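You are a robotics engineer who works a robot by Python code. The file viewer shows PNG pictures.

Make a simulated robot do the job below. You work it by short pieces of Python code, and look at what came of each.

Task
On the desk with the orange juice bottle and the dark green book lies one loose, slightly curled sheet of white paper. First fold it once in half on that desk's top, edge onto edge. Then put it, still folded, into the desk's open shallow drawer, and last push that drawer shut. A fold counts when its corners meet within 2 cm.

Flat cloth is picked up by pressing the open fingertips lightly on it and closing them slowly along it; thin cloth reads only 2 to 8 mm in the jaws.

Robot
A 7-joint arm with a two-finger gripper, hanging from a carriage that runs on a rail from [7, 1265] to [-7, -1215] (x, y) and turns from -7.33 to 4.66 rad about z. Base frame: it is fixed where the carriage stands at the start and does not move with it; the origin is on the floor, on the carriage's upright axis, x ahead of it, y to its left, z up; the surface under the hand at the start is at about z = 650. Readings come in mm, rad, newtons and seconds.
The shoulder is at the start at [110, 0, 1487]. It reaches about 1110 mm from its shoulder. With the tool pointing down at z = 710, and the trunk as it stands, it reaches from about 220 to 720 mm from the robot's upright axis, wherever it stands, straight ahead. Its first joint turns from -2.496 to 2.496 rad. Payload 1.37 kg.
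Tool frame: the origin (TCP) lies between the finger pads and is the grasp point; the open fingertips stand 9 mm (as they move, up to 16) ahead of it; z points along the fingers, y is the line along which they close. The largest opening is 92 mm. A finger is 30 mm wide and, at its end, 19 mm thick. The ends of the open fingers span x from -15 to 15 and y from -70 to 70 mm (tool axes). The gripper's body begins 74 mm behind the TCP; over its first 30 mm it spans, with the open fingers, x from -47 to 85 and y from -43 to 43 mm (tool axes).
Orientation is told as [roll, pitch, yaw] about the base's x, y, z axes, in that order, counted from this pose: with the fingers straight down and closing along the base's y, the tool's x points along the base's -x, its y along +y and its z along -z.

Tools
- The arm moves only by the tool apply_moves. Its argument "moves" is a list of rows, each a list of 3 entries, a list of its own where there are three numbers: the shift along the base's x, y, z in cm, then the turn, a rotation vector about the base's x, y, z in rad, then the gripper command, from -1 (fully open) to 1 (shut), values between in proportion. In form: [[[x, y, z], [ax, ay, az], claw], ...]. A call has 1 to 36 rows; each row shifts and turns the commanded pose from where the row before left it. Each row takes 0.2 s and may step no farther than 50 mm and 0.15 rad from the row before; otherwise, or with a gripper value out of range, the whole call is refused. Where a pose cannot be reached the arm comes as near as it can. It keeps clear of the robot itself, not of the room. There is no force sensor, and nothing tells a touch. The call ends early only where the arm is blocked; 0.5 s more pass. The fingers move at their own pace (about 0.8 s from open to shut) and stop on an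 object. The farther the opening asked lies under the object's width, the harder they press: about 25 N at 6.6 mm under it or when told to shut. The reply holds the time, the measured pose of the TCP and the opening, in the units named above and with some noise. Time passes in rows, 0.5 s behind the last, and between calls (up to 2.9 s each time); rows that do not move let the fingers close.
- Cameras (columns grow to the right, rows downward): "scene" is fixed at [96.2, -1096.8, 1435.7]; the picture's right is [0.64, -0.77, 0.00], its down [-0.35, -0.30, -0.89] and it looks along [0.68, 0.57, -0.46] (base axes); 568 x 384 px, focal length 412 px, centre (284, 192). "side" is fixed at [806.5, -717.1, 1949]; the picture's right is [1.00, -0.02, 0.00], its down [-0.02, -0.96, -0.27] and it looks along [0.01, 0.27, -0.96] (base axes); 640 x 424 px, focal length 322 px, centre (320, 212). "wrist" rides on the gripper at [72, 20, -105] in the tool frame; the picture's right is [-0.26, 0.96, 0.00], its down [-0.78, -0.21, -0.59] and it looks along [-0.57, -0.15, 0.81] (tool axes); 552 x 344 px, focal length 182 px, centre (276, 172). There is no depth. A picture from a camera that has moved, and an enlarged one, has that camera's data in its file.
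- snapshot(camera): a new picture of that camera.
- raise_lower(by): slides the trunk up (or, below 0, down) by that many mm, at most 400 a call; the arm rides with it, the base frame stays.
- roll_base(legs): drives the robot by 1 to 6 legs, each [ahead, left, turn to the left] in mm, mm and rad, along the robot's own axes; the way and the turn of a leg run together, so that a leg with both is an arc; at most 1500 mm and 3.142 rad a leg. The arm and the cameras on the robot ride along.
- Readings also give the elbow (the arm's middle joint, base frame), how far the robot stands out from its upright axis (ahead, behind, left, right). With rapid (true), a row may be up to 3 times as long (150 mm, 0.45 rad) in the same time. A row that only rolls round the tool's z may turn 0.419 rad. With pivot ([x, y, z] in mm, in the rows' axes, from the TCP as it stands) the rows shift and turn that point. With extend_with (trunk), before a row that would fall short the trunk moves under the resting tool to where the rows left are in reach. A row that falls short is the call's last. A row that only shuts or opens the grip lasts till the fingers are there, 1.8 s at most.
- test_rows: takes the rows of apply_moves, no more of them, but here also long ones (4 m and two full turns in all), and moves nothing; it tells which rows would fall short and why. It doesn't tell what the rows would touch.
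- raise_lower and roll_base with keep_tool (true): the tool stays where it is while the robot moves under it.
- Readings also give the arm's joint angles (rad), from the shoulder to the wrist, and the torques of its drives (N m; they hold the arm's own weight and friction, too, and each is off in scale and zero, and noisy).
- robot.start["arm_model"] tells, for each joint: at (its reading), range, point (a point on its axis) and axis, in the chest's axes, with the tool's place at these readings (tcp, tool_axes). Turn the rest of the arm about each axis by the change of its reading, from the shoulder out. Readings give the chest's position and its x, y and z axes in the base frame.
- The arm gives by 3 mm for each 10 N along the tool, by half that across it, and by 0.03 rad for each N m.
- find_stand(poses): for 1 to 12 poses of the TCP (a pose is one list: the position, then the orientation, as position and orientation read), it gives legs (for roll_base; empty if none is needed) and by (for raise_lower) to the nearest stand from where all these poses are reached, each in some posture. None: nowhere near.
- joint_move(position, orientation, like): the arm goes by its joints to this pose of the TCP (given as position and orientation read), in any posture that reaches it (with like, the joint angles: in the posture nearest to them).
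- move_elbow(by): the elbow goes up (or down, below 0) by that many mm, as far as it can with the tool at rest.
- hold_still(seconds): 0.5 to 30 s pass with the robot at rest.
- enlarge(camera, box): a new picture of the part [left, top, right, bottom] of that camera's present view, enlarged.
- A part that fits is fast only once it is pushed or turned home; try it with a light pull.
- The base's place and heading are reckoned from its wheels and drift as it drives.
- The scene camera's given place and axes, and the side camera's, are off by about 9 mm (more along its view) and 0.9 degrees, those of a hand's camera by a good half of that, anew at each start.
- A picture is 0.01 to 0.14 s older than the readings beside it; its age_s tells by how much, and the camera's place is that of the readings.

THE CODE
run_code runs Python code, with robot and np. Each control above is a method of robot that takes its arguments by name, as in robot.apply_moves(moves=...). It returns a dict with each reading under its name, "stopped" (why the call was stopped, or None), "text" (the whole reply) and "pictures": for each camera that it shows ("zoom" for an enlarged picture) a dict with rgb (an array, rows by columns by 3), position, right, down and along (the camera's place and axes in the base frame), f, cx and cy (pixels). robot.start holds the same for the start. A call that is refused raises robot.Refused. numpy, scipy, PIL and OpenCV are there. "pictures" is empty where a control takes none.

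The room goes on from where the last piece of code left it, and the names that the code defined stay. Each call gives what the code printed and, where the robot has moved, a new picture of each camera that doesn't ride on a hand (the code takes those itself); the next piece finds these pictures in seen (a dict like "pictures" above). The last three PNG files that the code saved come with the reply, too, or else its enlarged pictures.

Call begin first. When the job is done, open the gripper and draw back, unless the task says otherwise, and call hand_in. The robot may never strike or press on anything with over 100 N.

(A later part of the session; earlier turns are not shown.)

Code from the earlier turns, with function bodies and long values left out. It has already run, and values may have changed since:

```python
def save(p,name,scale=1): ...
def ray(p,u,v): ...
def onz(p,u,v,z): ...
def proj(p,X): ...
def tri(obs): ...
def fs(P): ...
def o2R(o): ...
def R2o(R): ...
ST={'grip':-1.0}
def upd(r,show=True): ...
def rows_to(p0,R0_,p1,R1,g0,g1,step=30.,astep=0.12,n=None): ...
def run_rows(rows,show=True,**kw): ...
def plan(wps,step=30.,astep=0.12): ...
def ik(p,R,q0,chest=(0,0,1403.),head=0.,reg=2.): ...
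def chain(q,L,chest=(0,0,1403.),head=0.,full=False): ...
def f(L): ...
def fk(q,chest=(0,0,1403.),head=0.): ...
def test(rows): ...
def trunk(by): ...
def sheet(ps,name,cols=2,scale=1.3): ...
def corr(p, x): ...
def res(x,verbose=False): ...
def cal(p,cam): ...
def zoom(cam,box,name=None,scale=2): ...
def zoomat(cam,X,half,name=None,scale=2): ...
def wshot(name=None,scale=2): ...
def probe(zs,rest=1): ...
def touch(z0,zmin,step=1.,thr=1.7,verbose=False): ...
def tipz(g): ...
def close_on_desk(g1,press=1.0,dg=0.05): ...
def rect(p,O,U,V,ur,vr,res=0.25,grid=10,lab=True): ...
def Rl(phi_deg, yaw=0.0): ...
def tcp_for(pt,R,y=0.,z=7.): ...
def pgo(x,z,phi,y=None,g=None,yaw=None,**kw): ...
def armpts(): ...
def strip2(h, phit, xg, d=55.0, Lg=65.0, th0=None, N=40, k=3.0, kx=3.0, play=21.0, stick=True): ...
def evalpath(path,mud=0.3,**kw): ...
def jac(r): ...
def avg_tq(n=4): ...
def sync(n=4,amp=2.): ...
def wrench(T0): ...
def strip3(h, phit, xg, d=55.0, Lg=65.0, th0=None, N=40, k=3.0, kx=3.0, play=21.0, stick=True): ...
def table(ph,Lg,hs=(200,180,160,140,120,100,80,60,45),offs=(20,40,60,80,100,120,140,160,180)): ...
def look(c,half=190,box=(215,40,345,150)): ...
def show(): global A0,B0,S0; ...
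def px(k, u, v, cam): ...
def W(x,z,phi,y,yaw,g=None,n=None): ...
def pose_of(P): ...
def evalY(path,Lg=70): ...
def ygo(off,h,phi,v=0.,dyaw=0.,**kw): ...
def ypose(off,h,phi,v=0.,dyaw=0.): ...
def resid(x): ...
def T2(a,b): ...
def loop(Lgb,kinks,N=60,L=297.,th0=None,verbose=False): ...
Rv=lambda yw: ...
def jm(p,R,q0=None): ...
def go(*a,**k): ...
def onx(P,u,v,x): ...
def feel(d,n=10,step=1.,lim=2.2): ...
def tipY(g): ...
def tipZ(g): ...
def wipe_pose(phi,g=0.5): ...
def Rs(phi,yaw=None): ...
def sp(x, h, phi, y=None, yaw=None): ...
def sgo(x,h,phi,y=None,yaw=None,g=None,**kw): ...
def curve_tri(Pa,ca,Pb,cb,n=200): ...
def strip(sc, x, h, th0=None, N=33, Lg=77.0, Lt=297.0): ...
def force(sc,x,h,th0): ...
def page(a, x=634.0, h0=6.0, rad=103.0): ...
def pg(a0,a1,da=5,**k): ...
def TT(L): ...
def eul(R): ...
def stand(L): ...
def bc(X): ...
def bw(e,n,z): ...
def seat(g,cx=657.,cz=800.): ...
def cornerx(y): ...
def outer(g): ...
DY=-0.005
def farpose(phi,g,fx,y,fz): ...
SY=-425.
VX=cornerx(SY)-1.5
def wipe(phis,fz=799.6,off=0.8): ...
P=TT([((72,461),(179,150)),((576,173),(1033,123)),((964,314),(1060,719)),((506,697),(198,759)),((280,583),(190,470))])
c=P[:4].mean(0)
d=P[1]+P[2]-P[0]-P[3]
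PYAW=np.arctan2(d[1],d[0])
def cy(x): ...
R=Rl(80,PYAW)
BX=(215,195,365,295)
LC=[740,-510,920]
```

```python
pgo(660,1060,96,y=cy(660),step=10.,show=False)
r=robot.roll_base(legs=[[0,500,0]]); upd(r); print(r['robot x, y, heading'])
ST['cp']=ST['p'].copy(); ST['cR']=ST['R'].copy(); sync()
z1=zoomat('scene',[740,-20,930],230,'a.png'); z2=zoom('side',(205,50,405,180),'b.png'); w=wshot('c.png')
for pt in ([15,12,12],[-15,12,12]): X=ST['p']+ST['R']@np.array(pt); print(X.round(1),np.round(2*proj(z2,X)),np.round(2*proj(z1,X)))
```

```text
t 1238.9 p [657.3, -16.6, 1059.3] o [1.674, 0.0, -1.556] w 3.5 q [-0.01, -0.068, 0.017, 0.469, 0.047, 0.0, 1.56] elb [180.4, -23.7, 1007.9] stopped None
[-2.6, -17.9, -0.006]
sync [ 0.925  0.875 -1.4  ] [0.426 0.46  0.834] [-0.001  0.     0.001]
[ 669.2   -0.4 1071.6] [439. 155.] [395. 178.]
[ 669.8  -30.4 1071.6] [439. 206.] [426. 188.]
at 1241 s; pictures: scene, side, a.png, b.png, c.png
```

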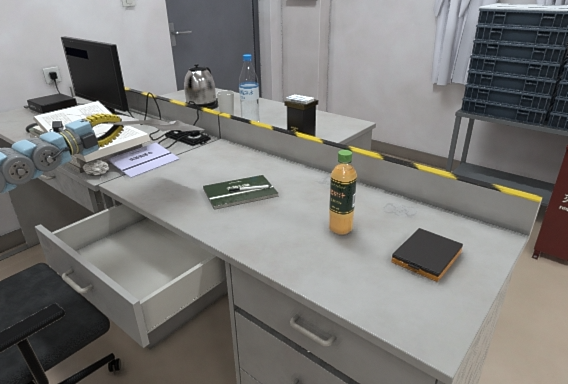

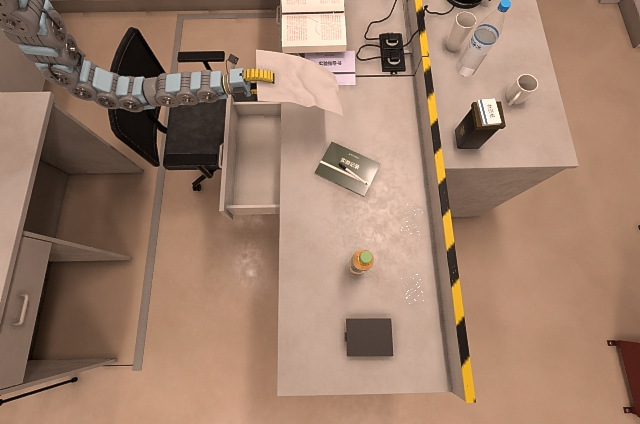

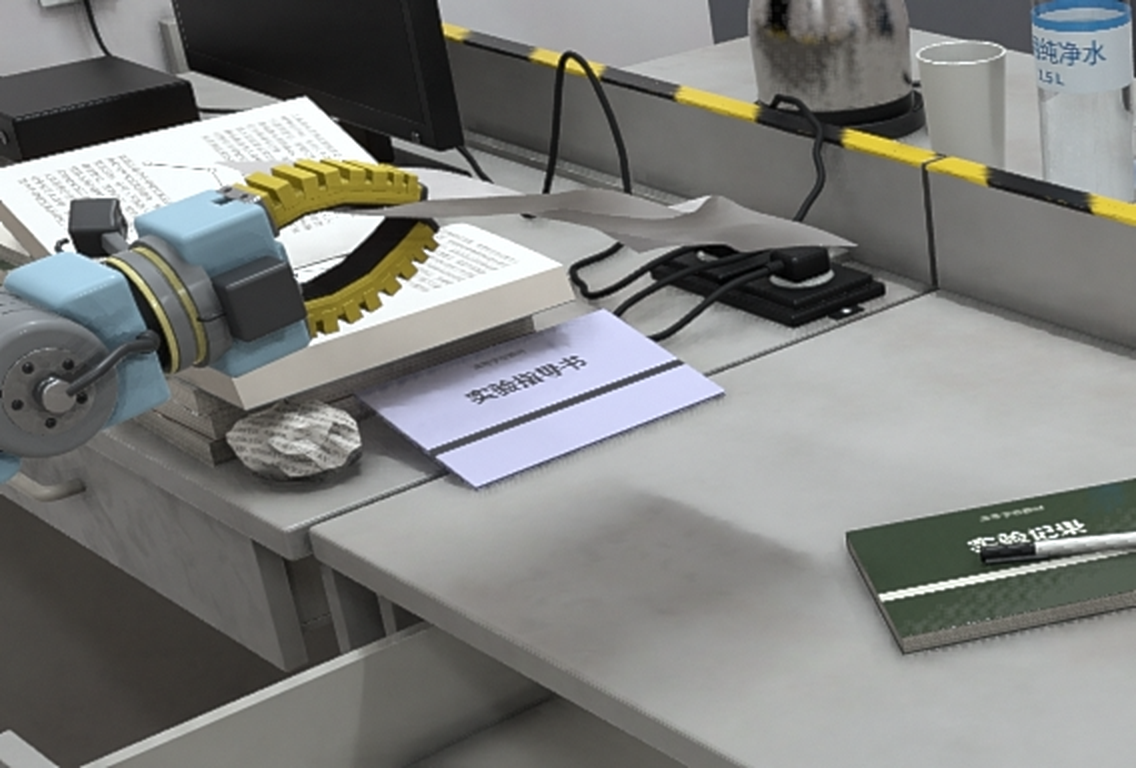

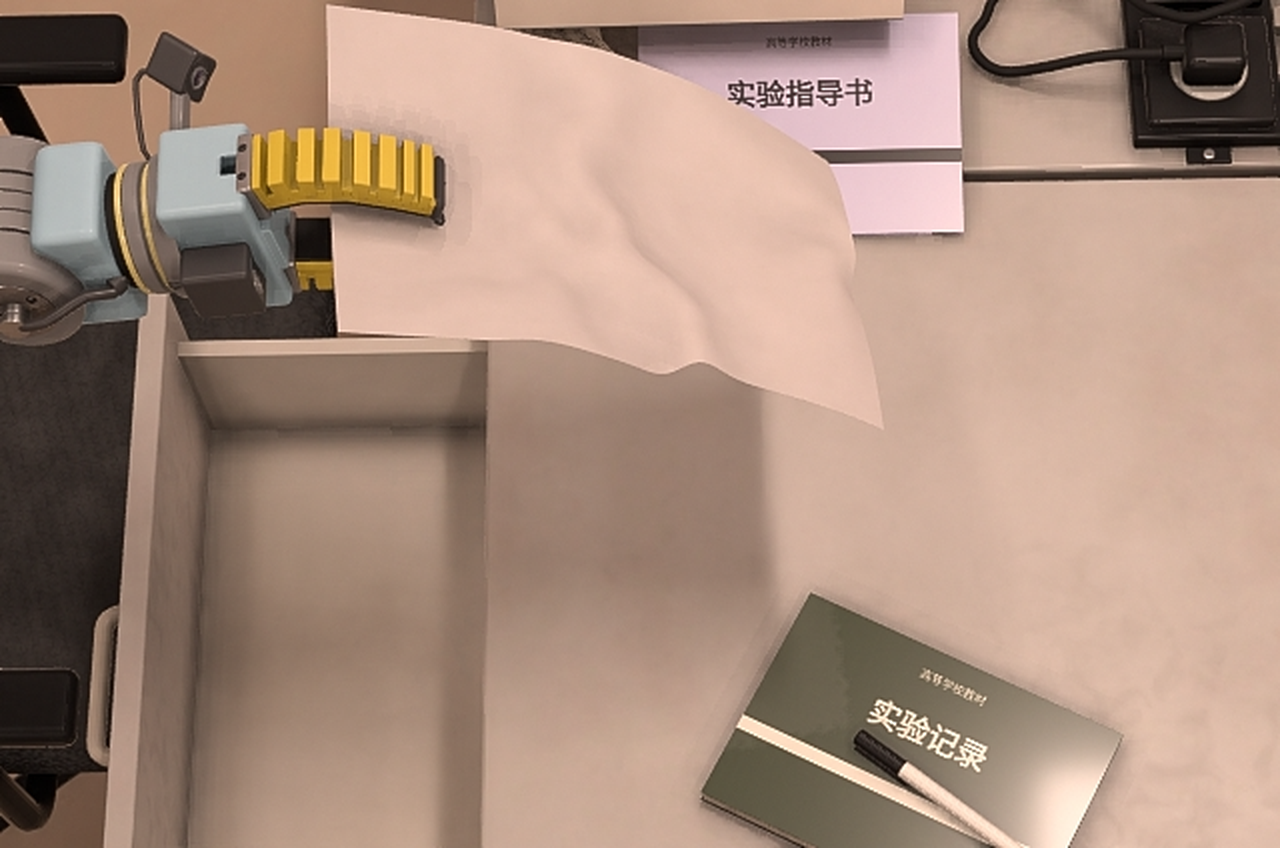

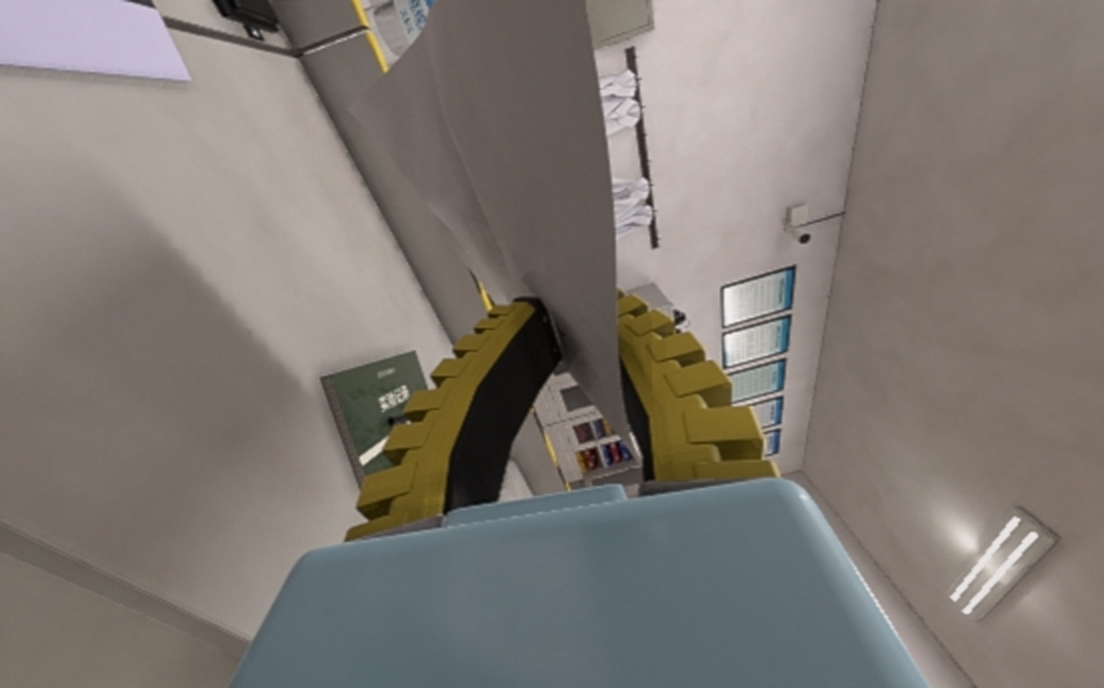

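```python
print({k:(v if not isinstance(v,dict) else '...') for k,v in ST.items()})
r=robot.snapshot(camera='scene'); 
from PIL import Image
Image.fromarray(r['pictures']['scene']['rgb']).resize((1136,768)).save('sc.png')
r=robot.snapshot(camera='side'); 
Image.fromarray(r['pictures']['side']['rgb']).resize((1280,848)).save('sd.png')
wshot('w.png')
```

```text
{'grip': 0.95, 'r': '...', 'p': array([ 658.8,  -15.6, 1058.4]), 'R': array([[-0.018, -0.103,  0.995],
       [ 1.   , -0.002,  0.018],
       [ 0.   ,  0.995,  0.103]]), 'cp': array([ 658.225,  -15.725, 1057.9  ]), 'cR': array([[-0.016, -0.103,  0.995],
       [ 1.   , -0.001,  0.016],
       [-0.   ,  0.995,  0.103]]), 'bad': False}
at 1241 s; pictures: sc.png, sd.png, w.png
```

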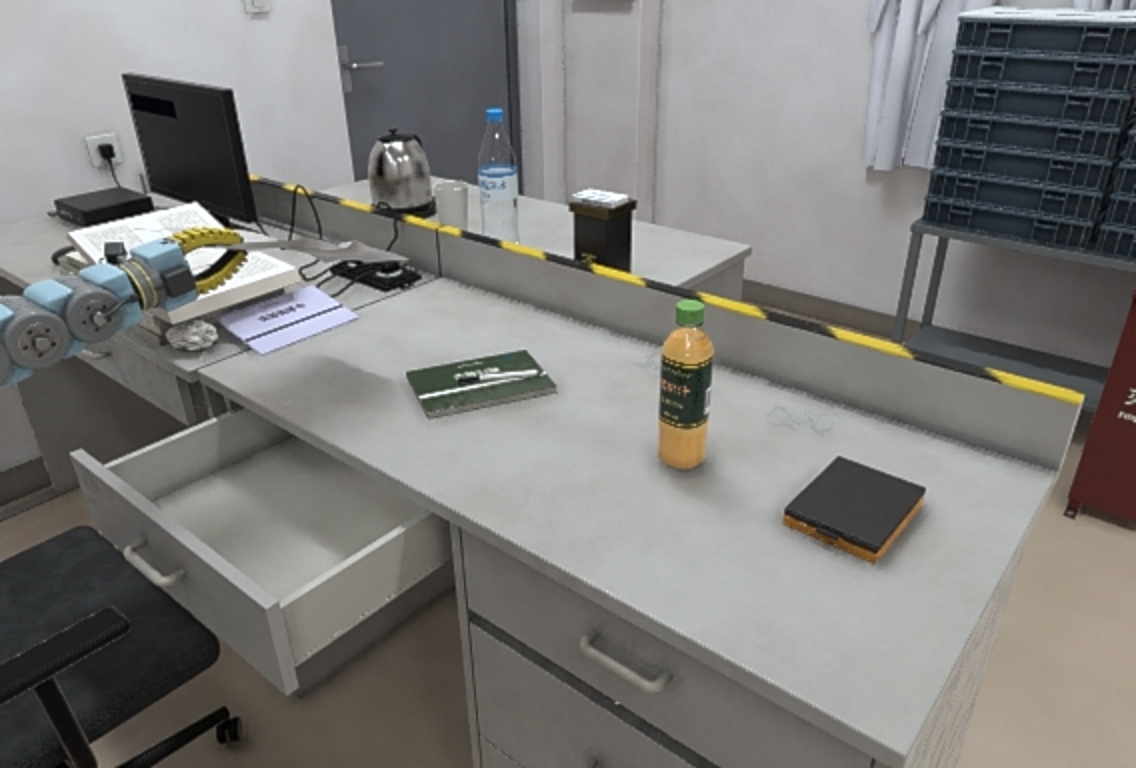

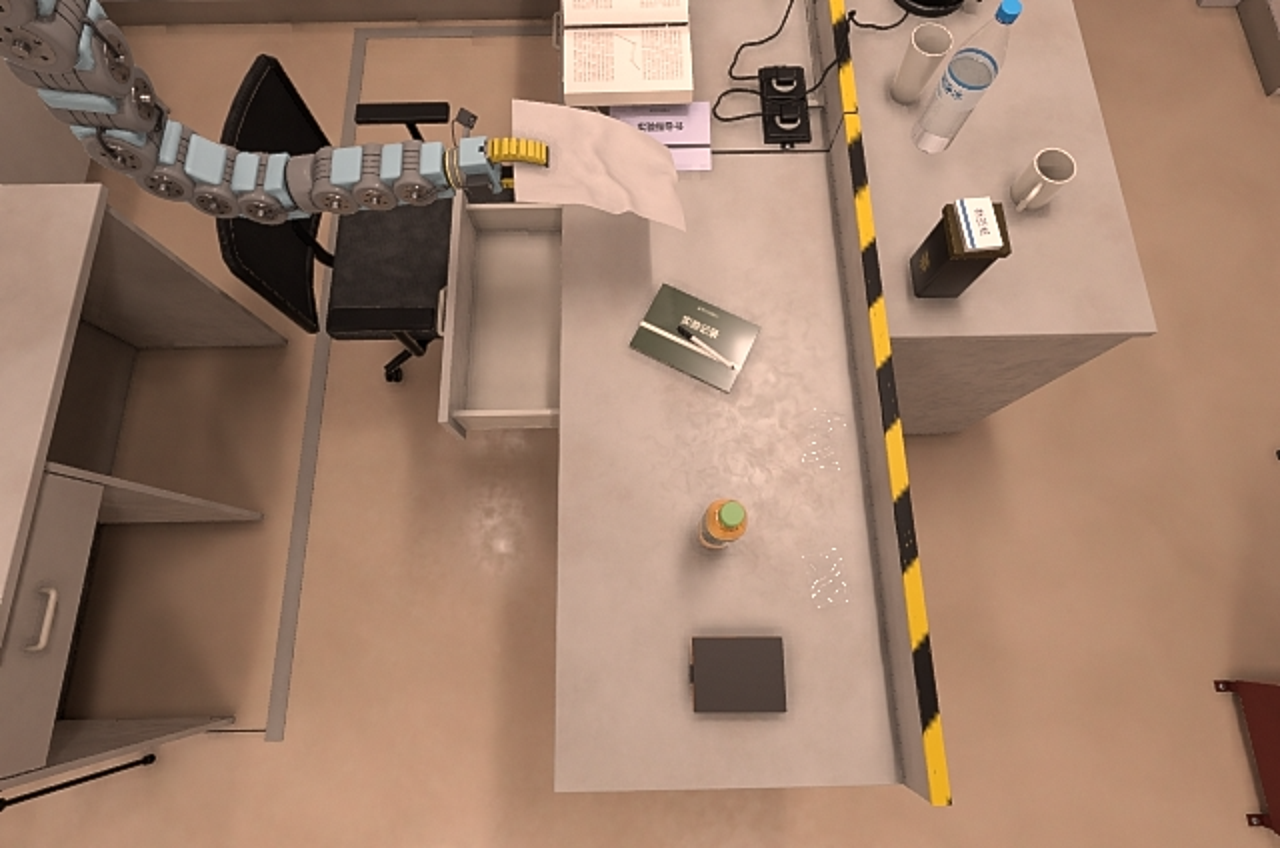

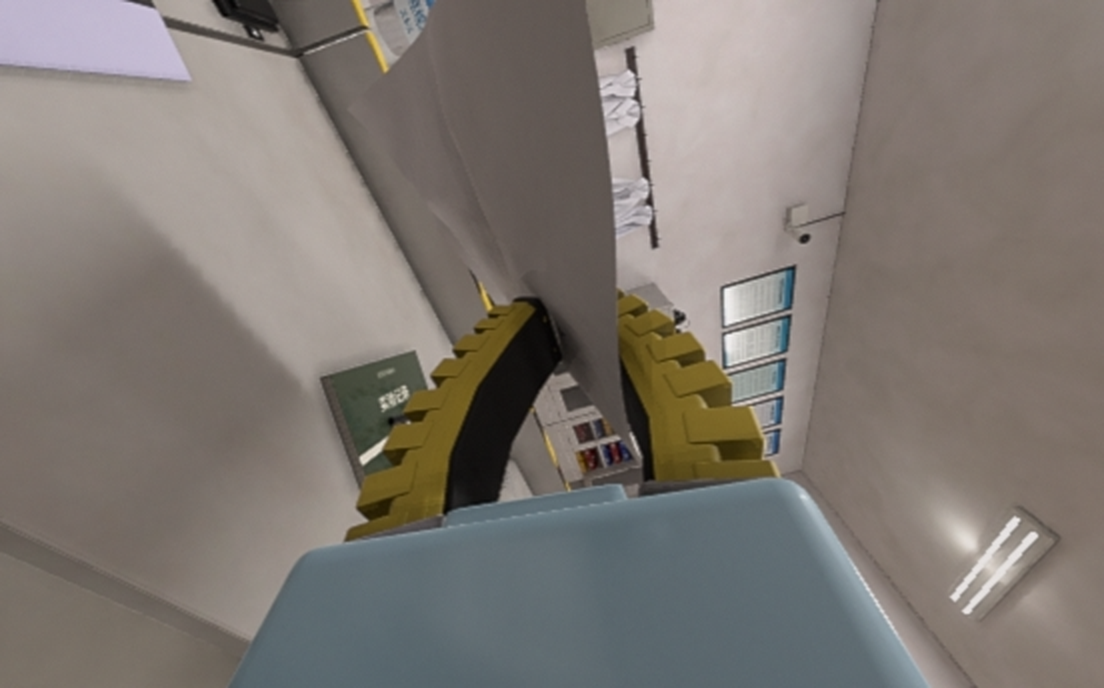

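```python
print(PYAW, ST['r']['chest position'], ST['r']['joint angles'] if 'joint angles' in ST['r'] else list(ST['r'].keys()))
BX=(205,50,405,180); LC=[700,-20,800]
pgo(655,920,90,y=-20,g=0.95,yaw=0.01)
look(LC,220,BX)
pgo(640,860,84,y=-20,g=0.95,yaw=0.01)
look(LC,220,BX)
pgo(622,818,77,y=-20,g=0.95,yaw=0.01)
look(LC,220,BX); show()
```

```text
0.022245381243108417 [0.5, -14.3, 1486.0] [-0.01, -0.068, 0.017, 0.469, 0.049, 0.0, 1.559]
t 1243.0 p [648.3, -21.4, 921.4] o [1.569, -0.002, -1.562] w 3.5 q [-0.033, -0.047, 0.026, 0.351, 0.084, 0.101, 1.543] elb [177.6, -27.7, 982.8] stopped None
t 1244.4 p [633.6, -19.3, 860.6] o [1.466, -0.002, -1.562] w 3.5 q [-0.045, -0.042, 0.024, 0.316, 0.091, 0.11, 1.534] elb [173.5, -25.4, 972.0] stopped None
t 1245.5 p [615.1, -20.2, 820.2] o [1.341, 0.001, -1.561] w 3.5 q [-0.044, -0.047, 0.023, 0.312, 0.099, 0.077, 1.527] elb [166.0, -24.6, 970.7] stopped None
at 1245 s; pictures: scene, side, a.png, b.png, c.png
```

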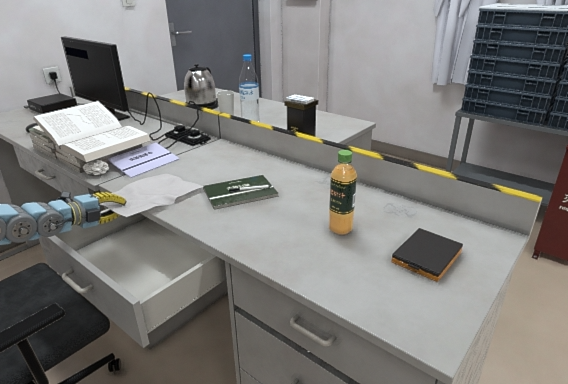

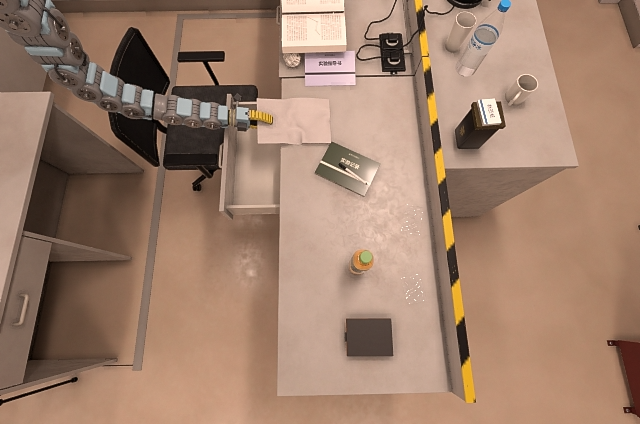

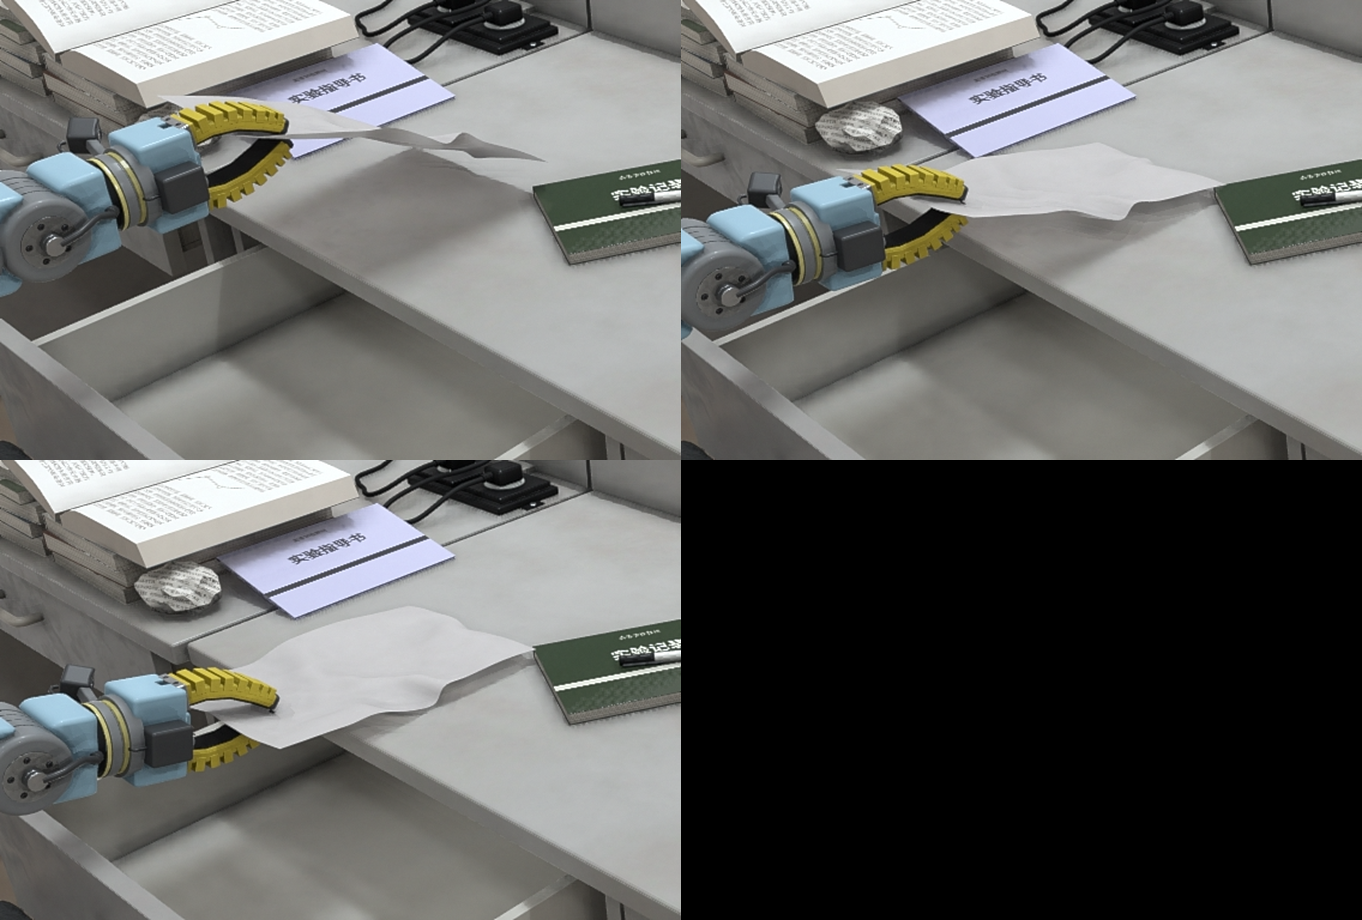

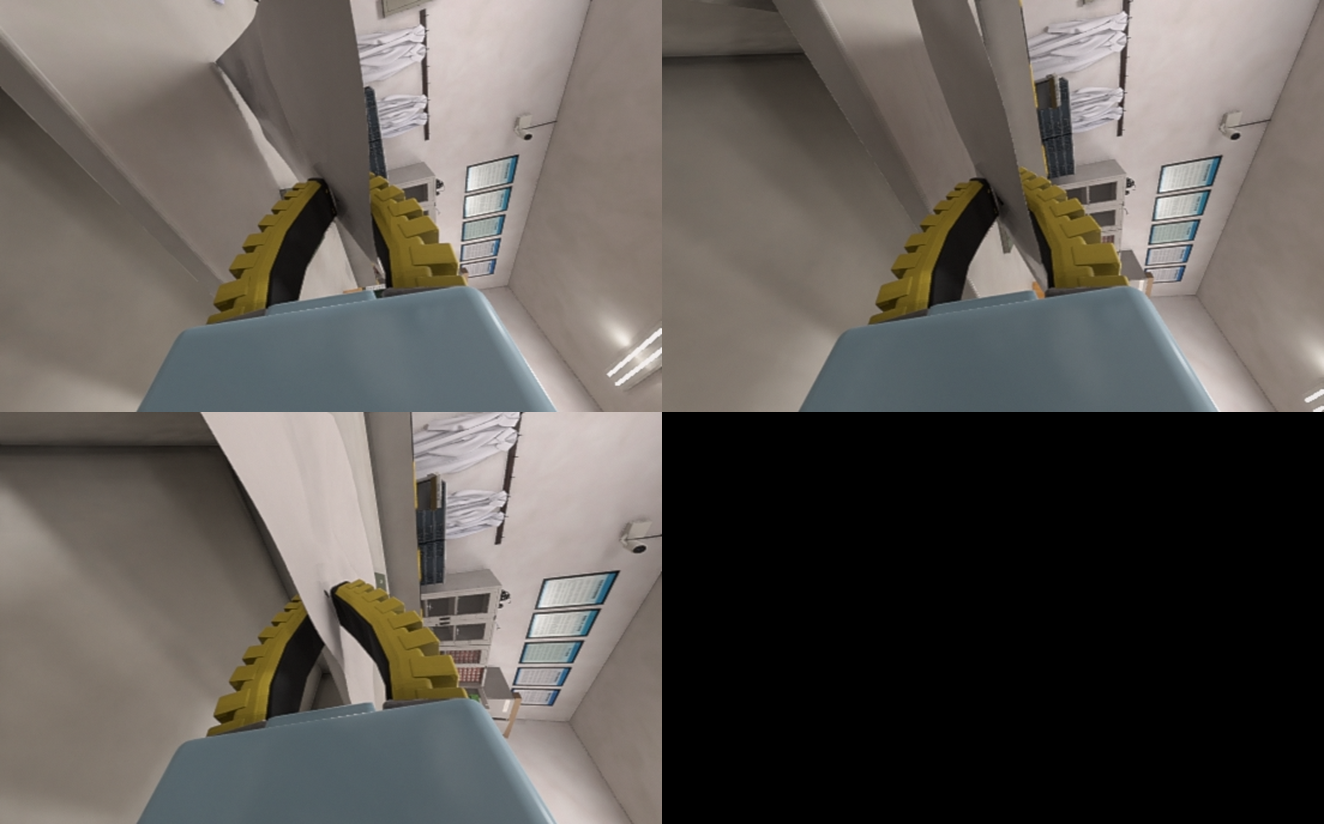

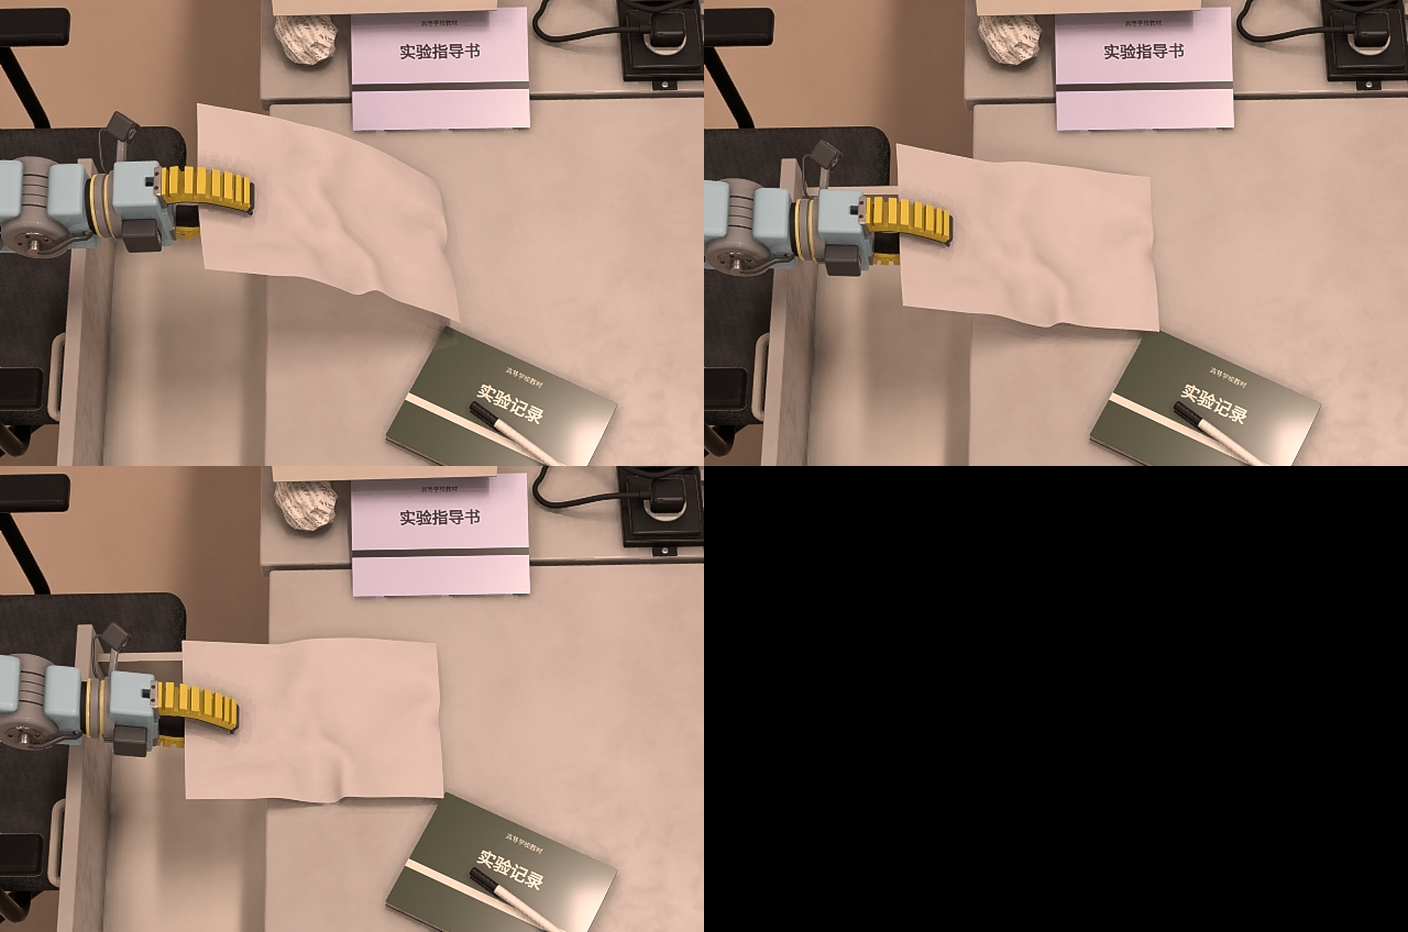

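```python
pgo(617,807,76,y=-20,g=0.95,yaw=0.01)
look(LC,220,BX)
pgo(617,806,76,y=-20,g=0.6,yaw=0.01,n=2)
pgo(617,806,76,y=-20,g=0.0,yaw=0.01,n=3)
look(LC,220,BX); show()
```

```text
t 1246.1 p [611.0, -20.0, 809.1] o [1.328, 0.002, -1.561] w 3.5 q [-0.047, -0.047, 0.024, 0.305, 0.103, 0.084, 1.529] elb [162.6, -25.8, 970.4] stopped None
t 1247.2 p [609.2, -21.5, 808.5] o [1.326, 0.002, -1.561] w 20.1 q [-0.049, -0.045, 0.024, 0.302, 0.103, 0.084, 1.529] elb [162.1, -27.4, 969.0] stopped None
t 1248.0 p [609.1, -21.5, 808.4] o [1.326, 0.002, -1.561] w 47.3 q [-0.049, -0.045, 0.024, 0.302, 0.103, 0.086, 1.529] elb [162.1, -27.4, 969.0] stopped None
at 1248 s; pictures: scene, side, a.png, b.png, c.png
```

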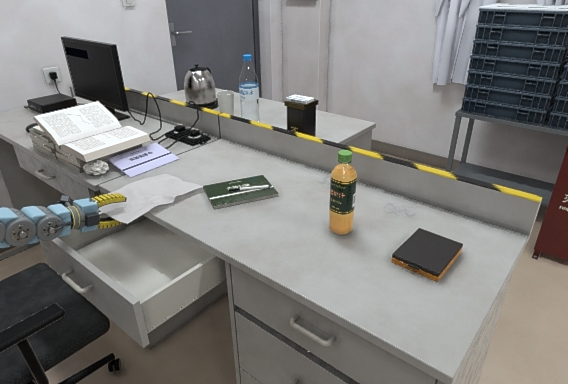

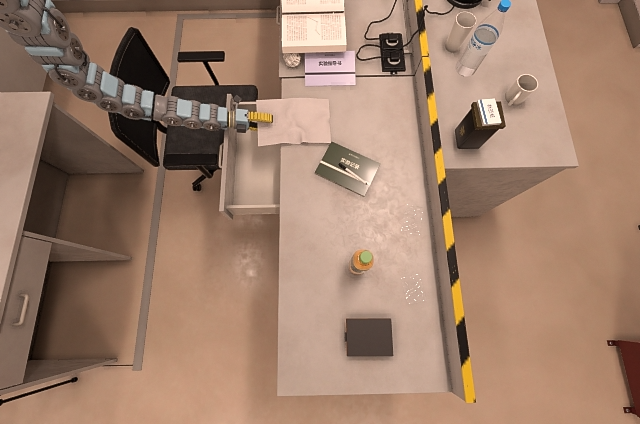

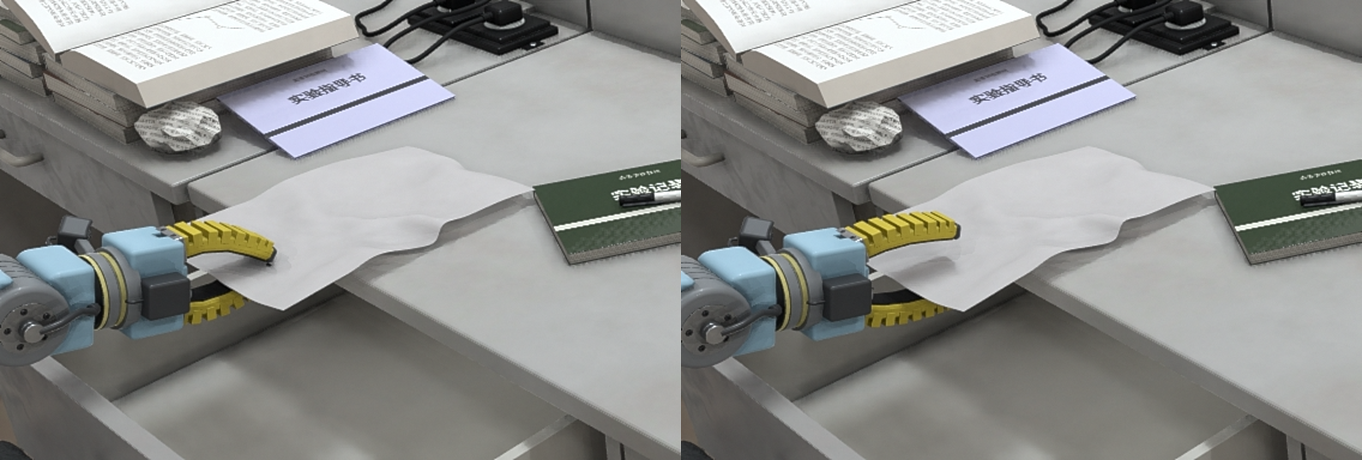

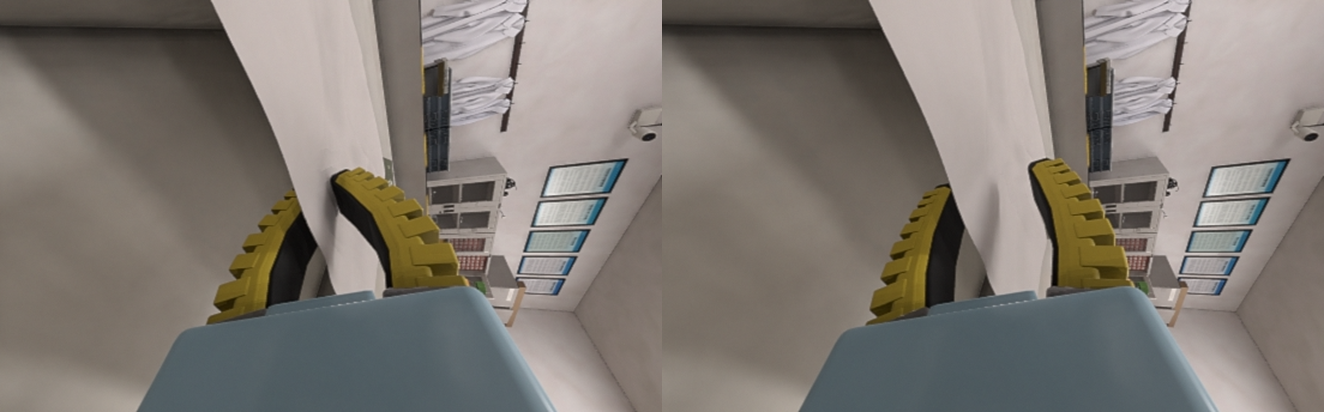

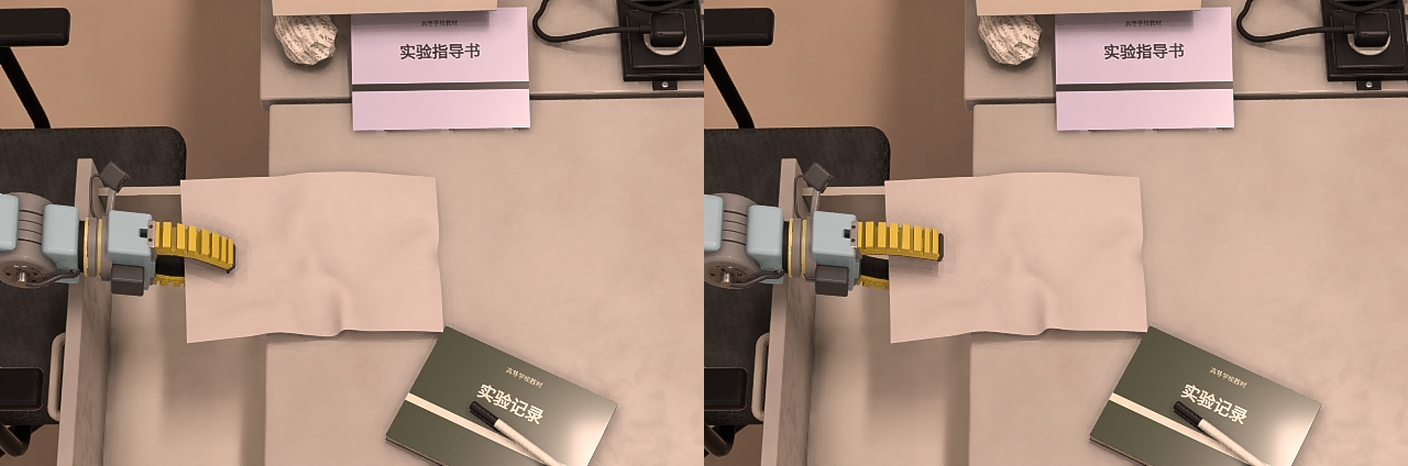

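```python
pgo(612,806,76,y=-20,g=-0.6,yaw=0.01,n=3)
pgo(525,814,76,y=-20,g=-0.6,yaw=0.01,step=20)
pgo(520,920,70,y=-20,g=-0.6,yaw=0.01)
z1=zoomat('scene',LC,170,'a.png'); z2=zoom('side',(240,80,350,153),'c.png')
```

```text
t 1248.9 p [605.2, -21.3, 807.6] o [1.326, 0.002, -1.561] w 74.1 q [-0.049, -0.051, 0.026, 0.305, 0.105, 0.084, 1.529] elb [159.2, -29.5, 970.0] stopped None
t 1250.4 p [517.7, -20.0, 817.7] o [1.326, 0.002, -1.561] w 74.1 q [-0.04, -0.131, 0.023, 0.367, 0.117, 0.084, 1.508] elb [70.7, -27.1, 978.9] stopped None
t 1251.7 p [511.8, -20.0, 922.7] o [1.223, -0.003, -1.566] w 74.1 q [0.01, -0.192, 0.019, 0.534, 0.03, -0.113, 1.573] elb [49.0, -21.3, 1022.7] stopped None
at 1252 s; pictures: scene, side, a.png, c.png
```

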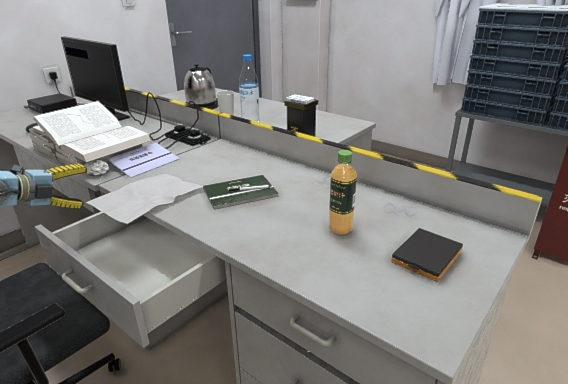

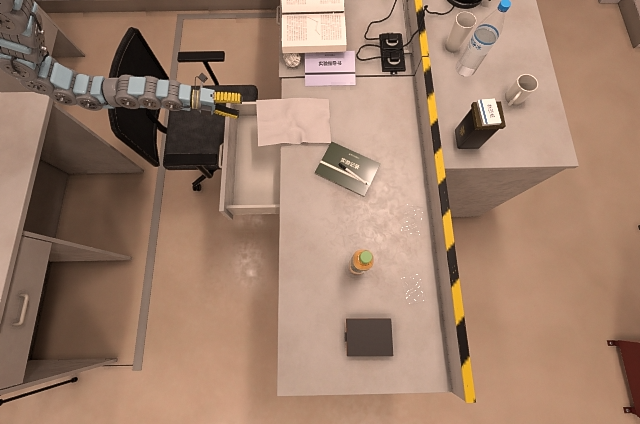

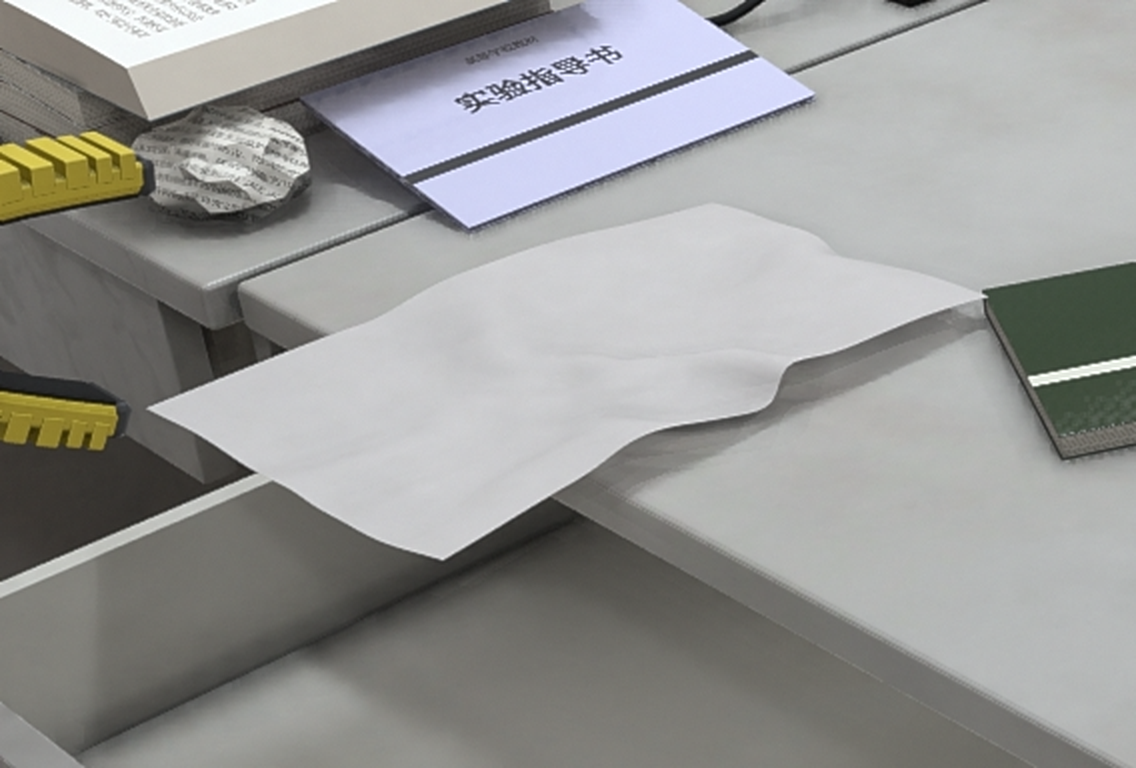

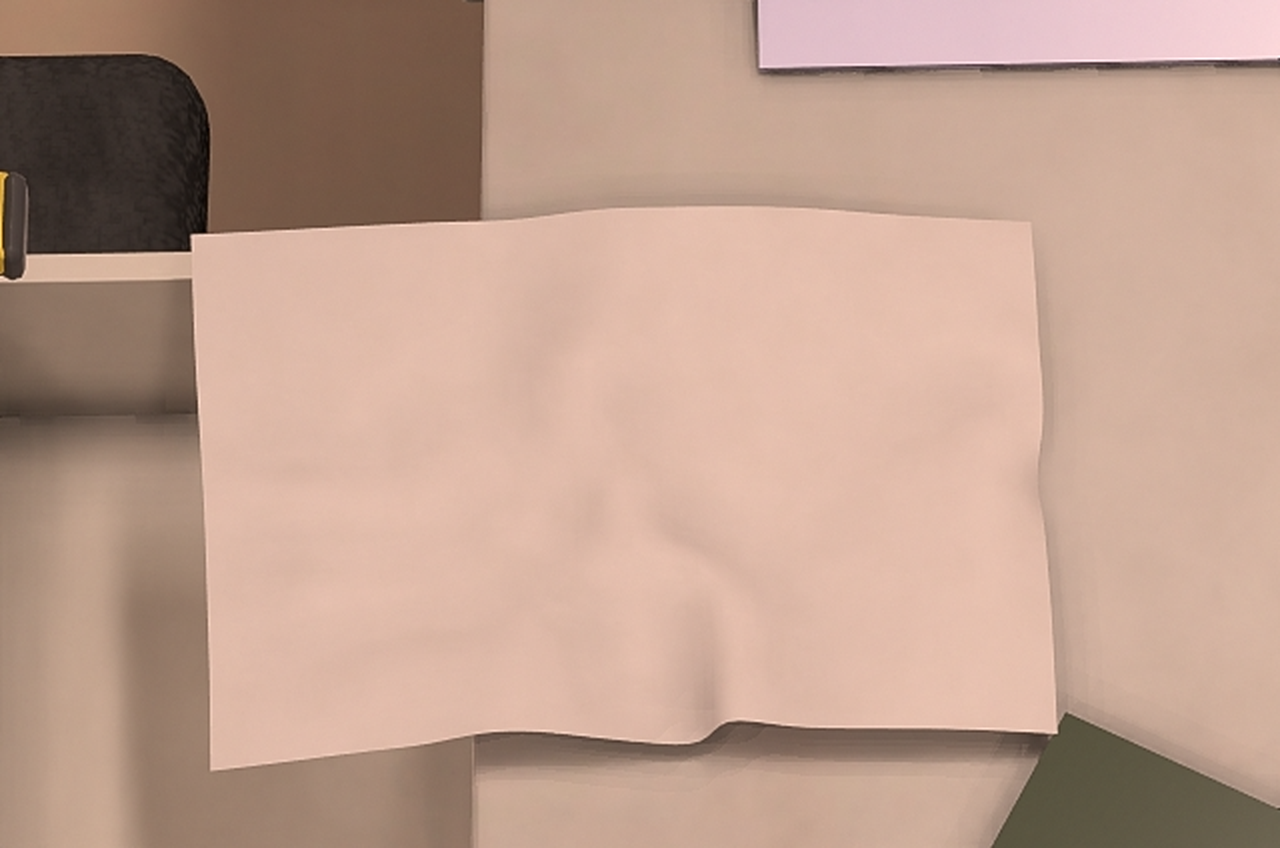

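```python
C4=TT([((148,408),(191,234)),((442,560),(210,771)),((987,297),(1057,733)),((712,204),(1031,222))])
print(C4.mean(0), np.arctan2(*(C4[2]+C4[3]-C4[0]-C4[1])[[1,0]]))
z1=zoomat('scene',[936,-599,910],150,'a.png'); z2=zoomat('side',[936,-599,900],110,'c.png')
BOT0=(z1,z2)
Image.open('a.png').save('bot_home_scene.jpg'); Image.open('c.png').save('bot_home_side.jpg')
```

```text
[[ 561.9   80.1  814.3    0.6]
 [ 573.5 -126.1  812.3    0.2]
 [ 858.4 -118.5  810.3    0.2]
 [ 856.7   88.6  797.9    0. ]]
[712.625 -18.975 808.7  ] 0.027765848536749634
at 1252 s; pictures: a.png, c.png
```

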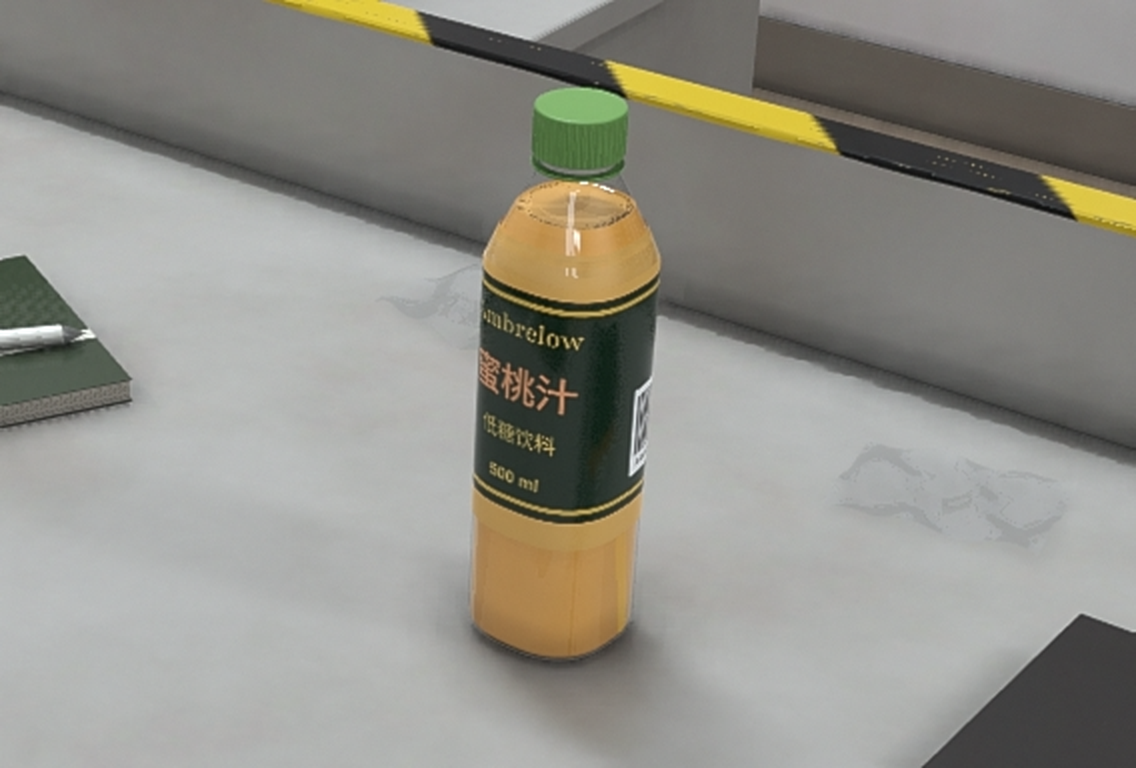

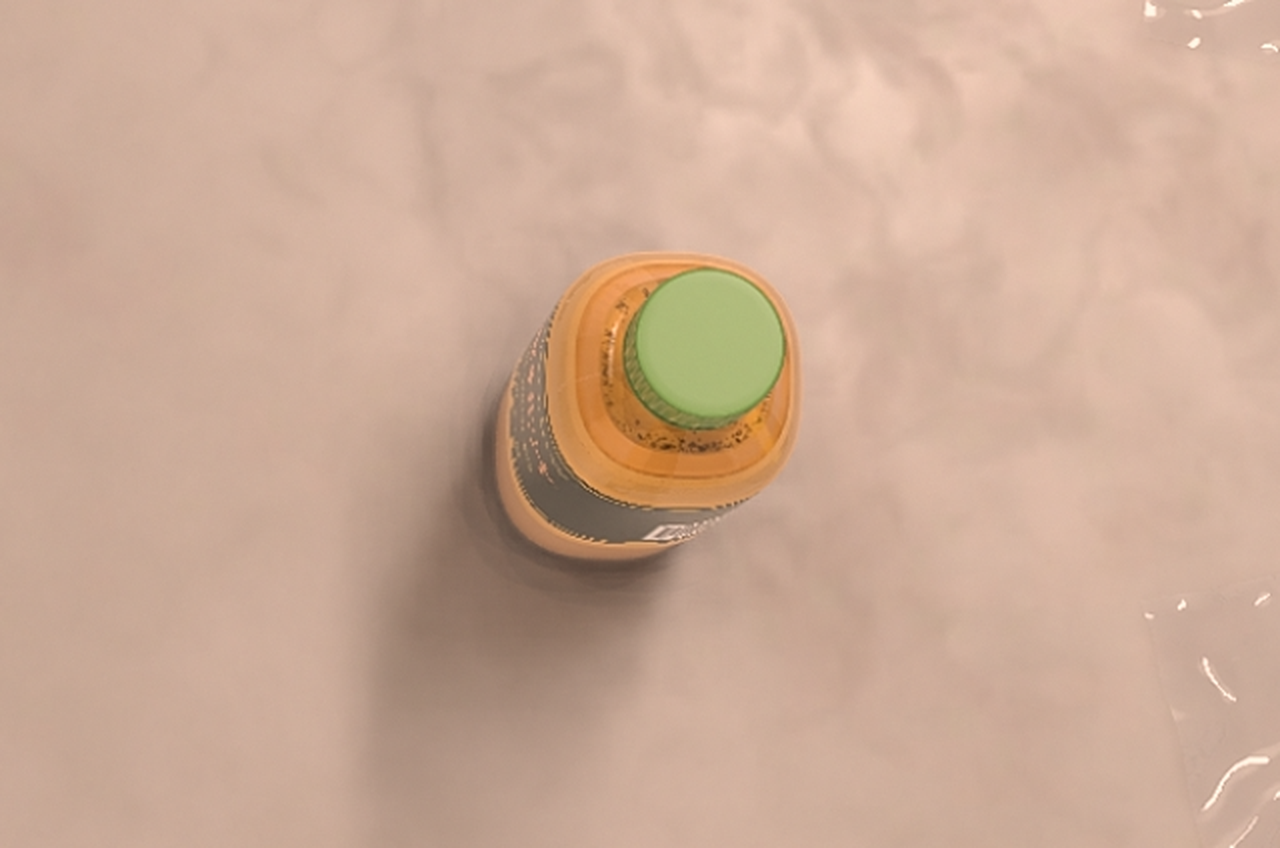

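```python
CAP0=TT([((581,104),(711,343))])[0]
bx,by=CAP0[:2]
for ph in (60,70,80):
    R=Rs(ph,0.)
    print(ph); stand([([bx,by,920],R),([bx-110,by,950],R),([bx,by,980],R),([782,by,920],R)])
print(ST['r']['robot x, y, heading'], ST['r']['chest position'])
print([ (j['range']) for j in robot.start['arm_model']['joints']] if isinstance(robot.start['arm_model'],dict) and 'joints' in robot.start['arm_model'] else robot.start['arm_model'])
```

```text
[[ 937.7 -595.5 1026.3    0.8]]
60
legs: [[-0.2, -299.2, 0.0]]
by: -400.0
70
legs: [[-0.2, -299.2, 0.0]]
by: -400.0
80
legs: [[-0.2, -299.2, 0.0]]
by: -400.0
[-2.6, -17.5, -0.006] [1.3, -15.4, 1485.8]
{'at': [-0.18151, 0.13579, 0.62518, 0.47822, 1.41162, -0.68661, 0.55083], 'range': [[-2.46091, 2.46091], [-0.41888, 0.64577], [-0.62832, 0.62832], [-0.29671, 0.64577], [-2.86234, 2.86234], [-0.68068, 0.68068], [-3.00197, 3.00197]], 'point': [[110.0, 0.0, 85.0], [137.1, 5.0, -133.2], [192.4, -25.5, -246.6], [384.1, -161.3, -236.6], [435.4, -129.9, -204.5], [575.1, -44.2, -242.0], [575.1, -44.2, -302.0]], 'axis': [[0.0, 0.0, -1.0], [0.5416, -2.9507, 0.0], [-1.8062, -0.3315, -0.7923], [-1.2518, -1.5108, 3.4858], [0.7523, 0.4615, 0.4702], [1.5685, -2.5573, 0.0006], [0.0004, 0.0, -1.0]], 'slides': [False, False, False, False, False, False, False], 'tcp': [575.2, -44.2, -455.0], 'tool_axes': [[-1.0, 0.0006, -0.0004], [0.0006, 1.0, 0.0], [0.0004, 0.0, -1.0]]}
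at 1252 s; pictures: scene, side
```

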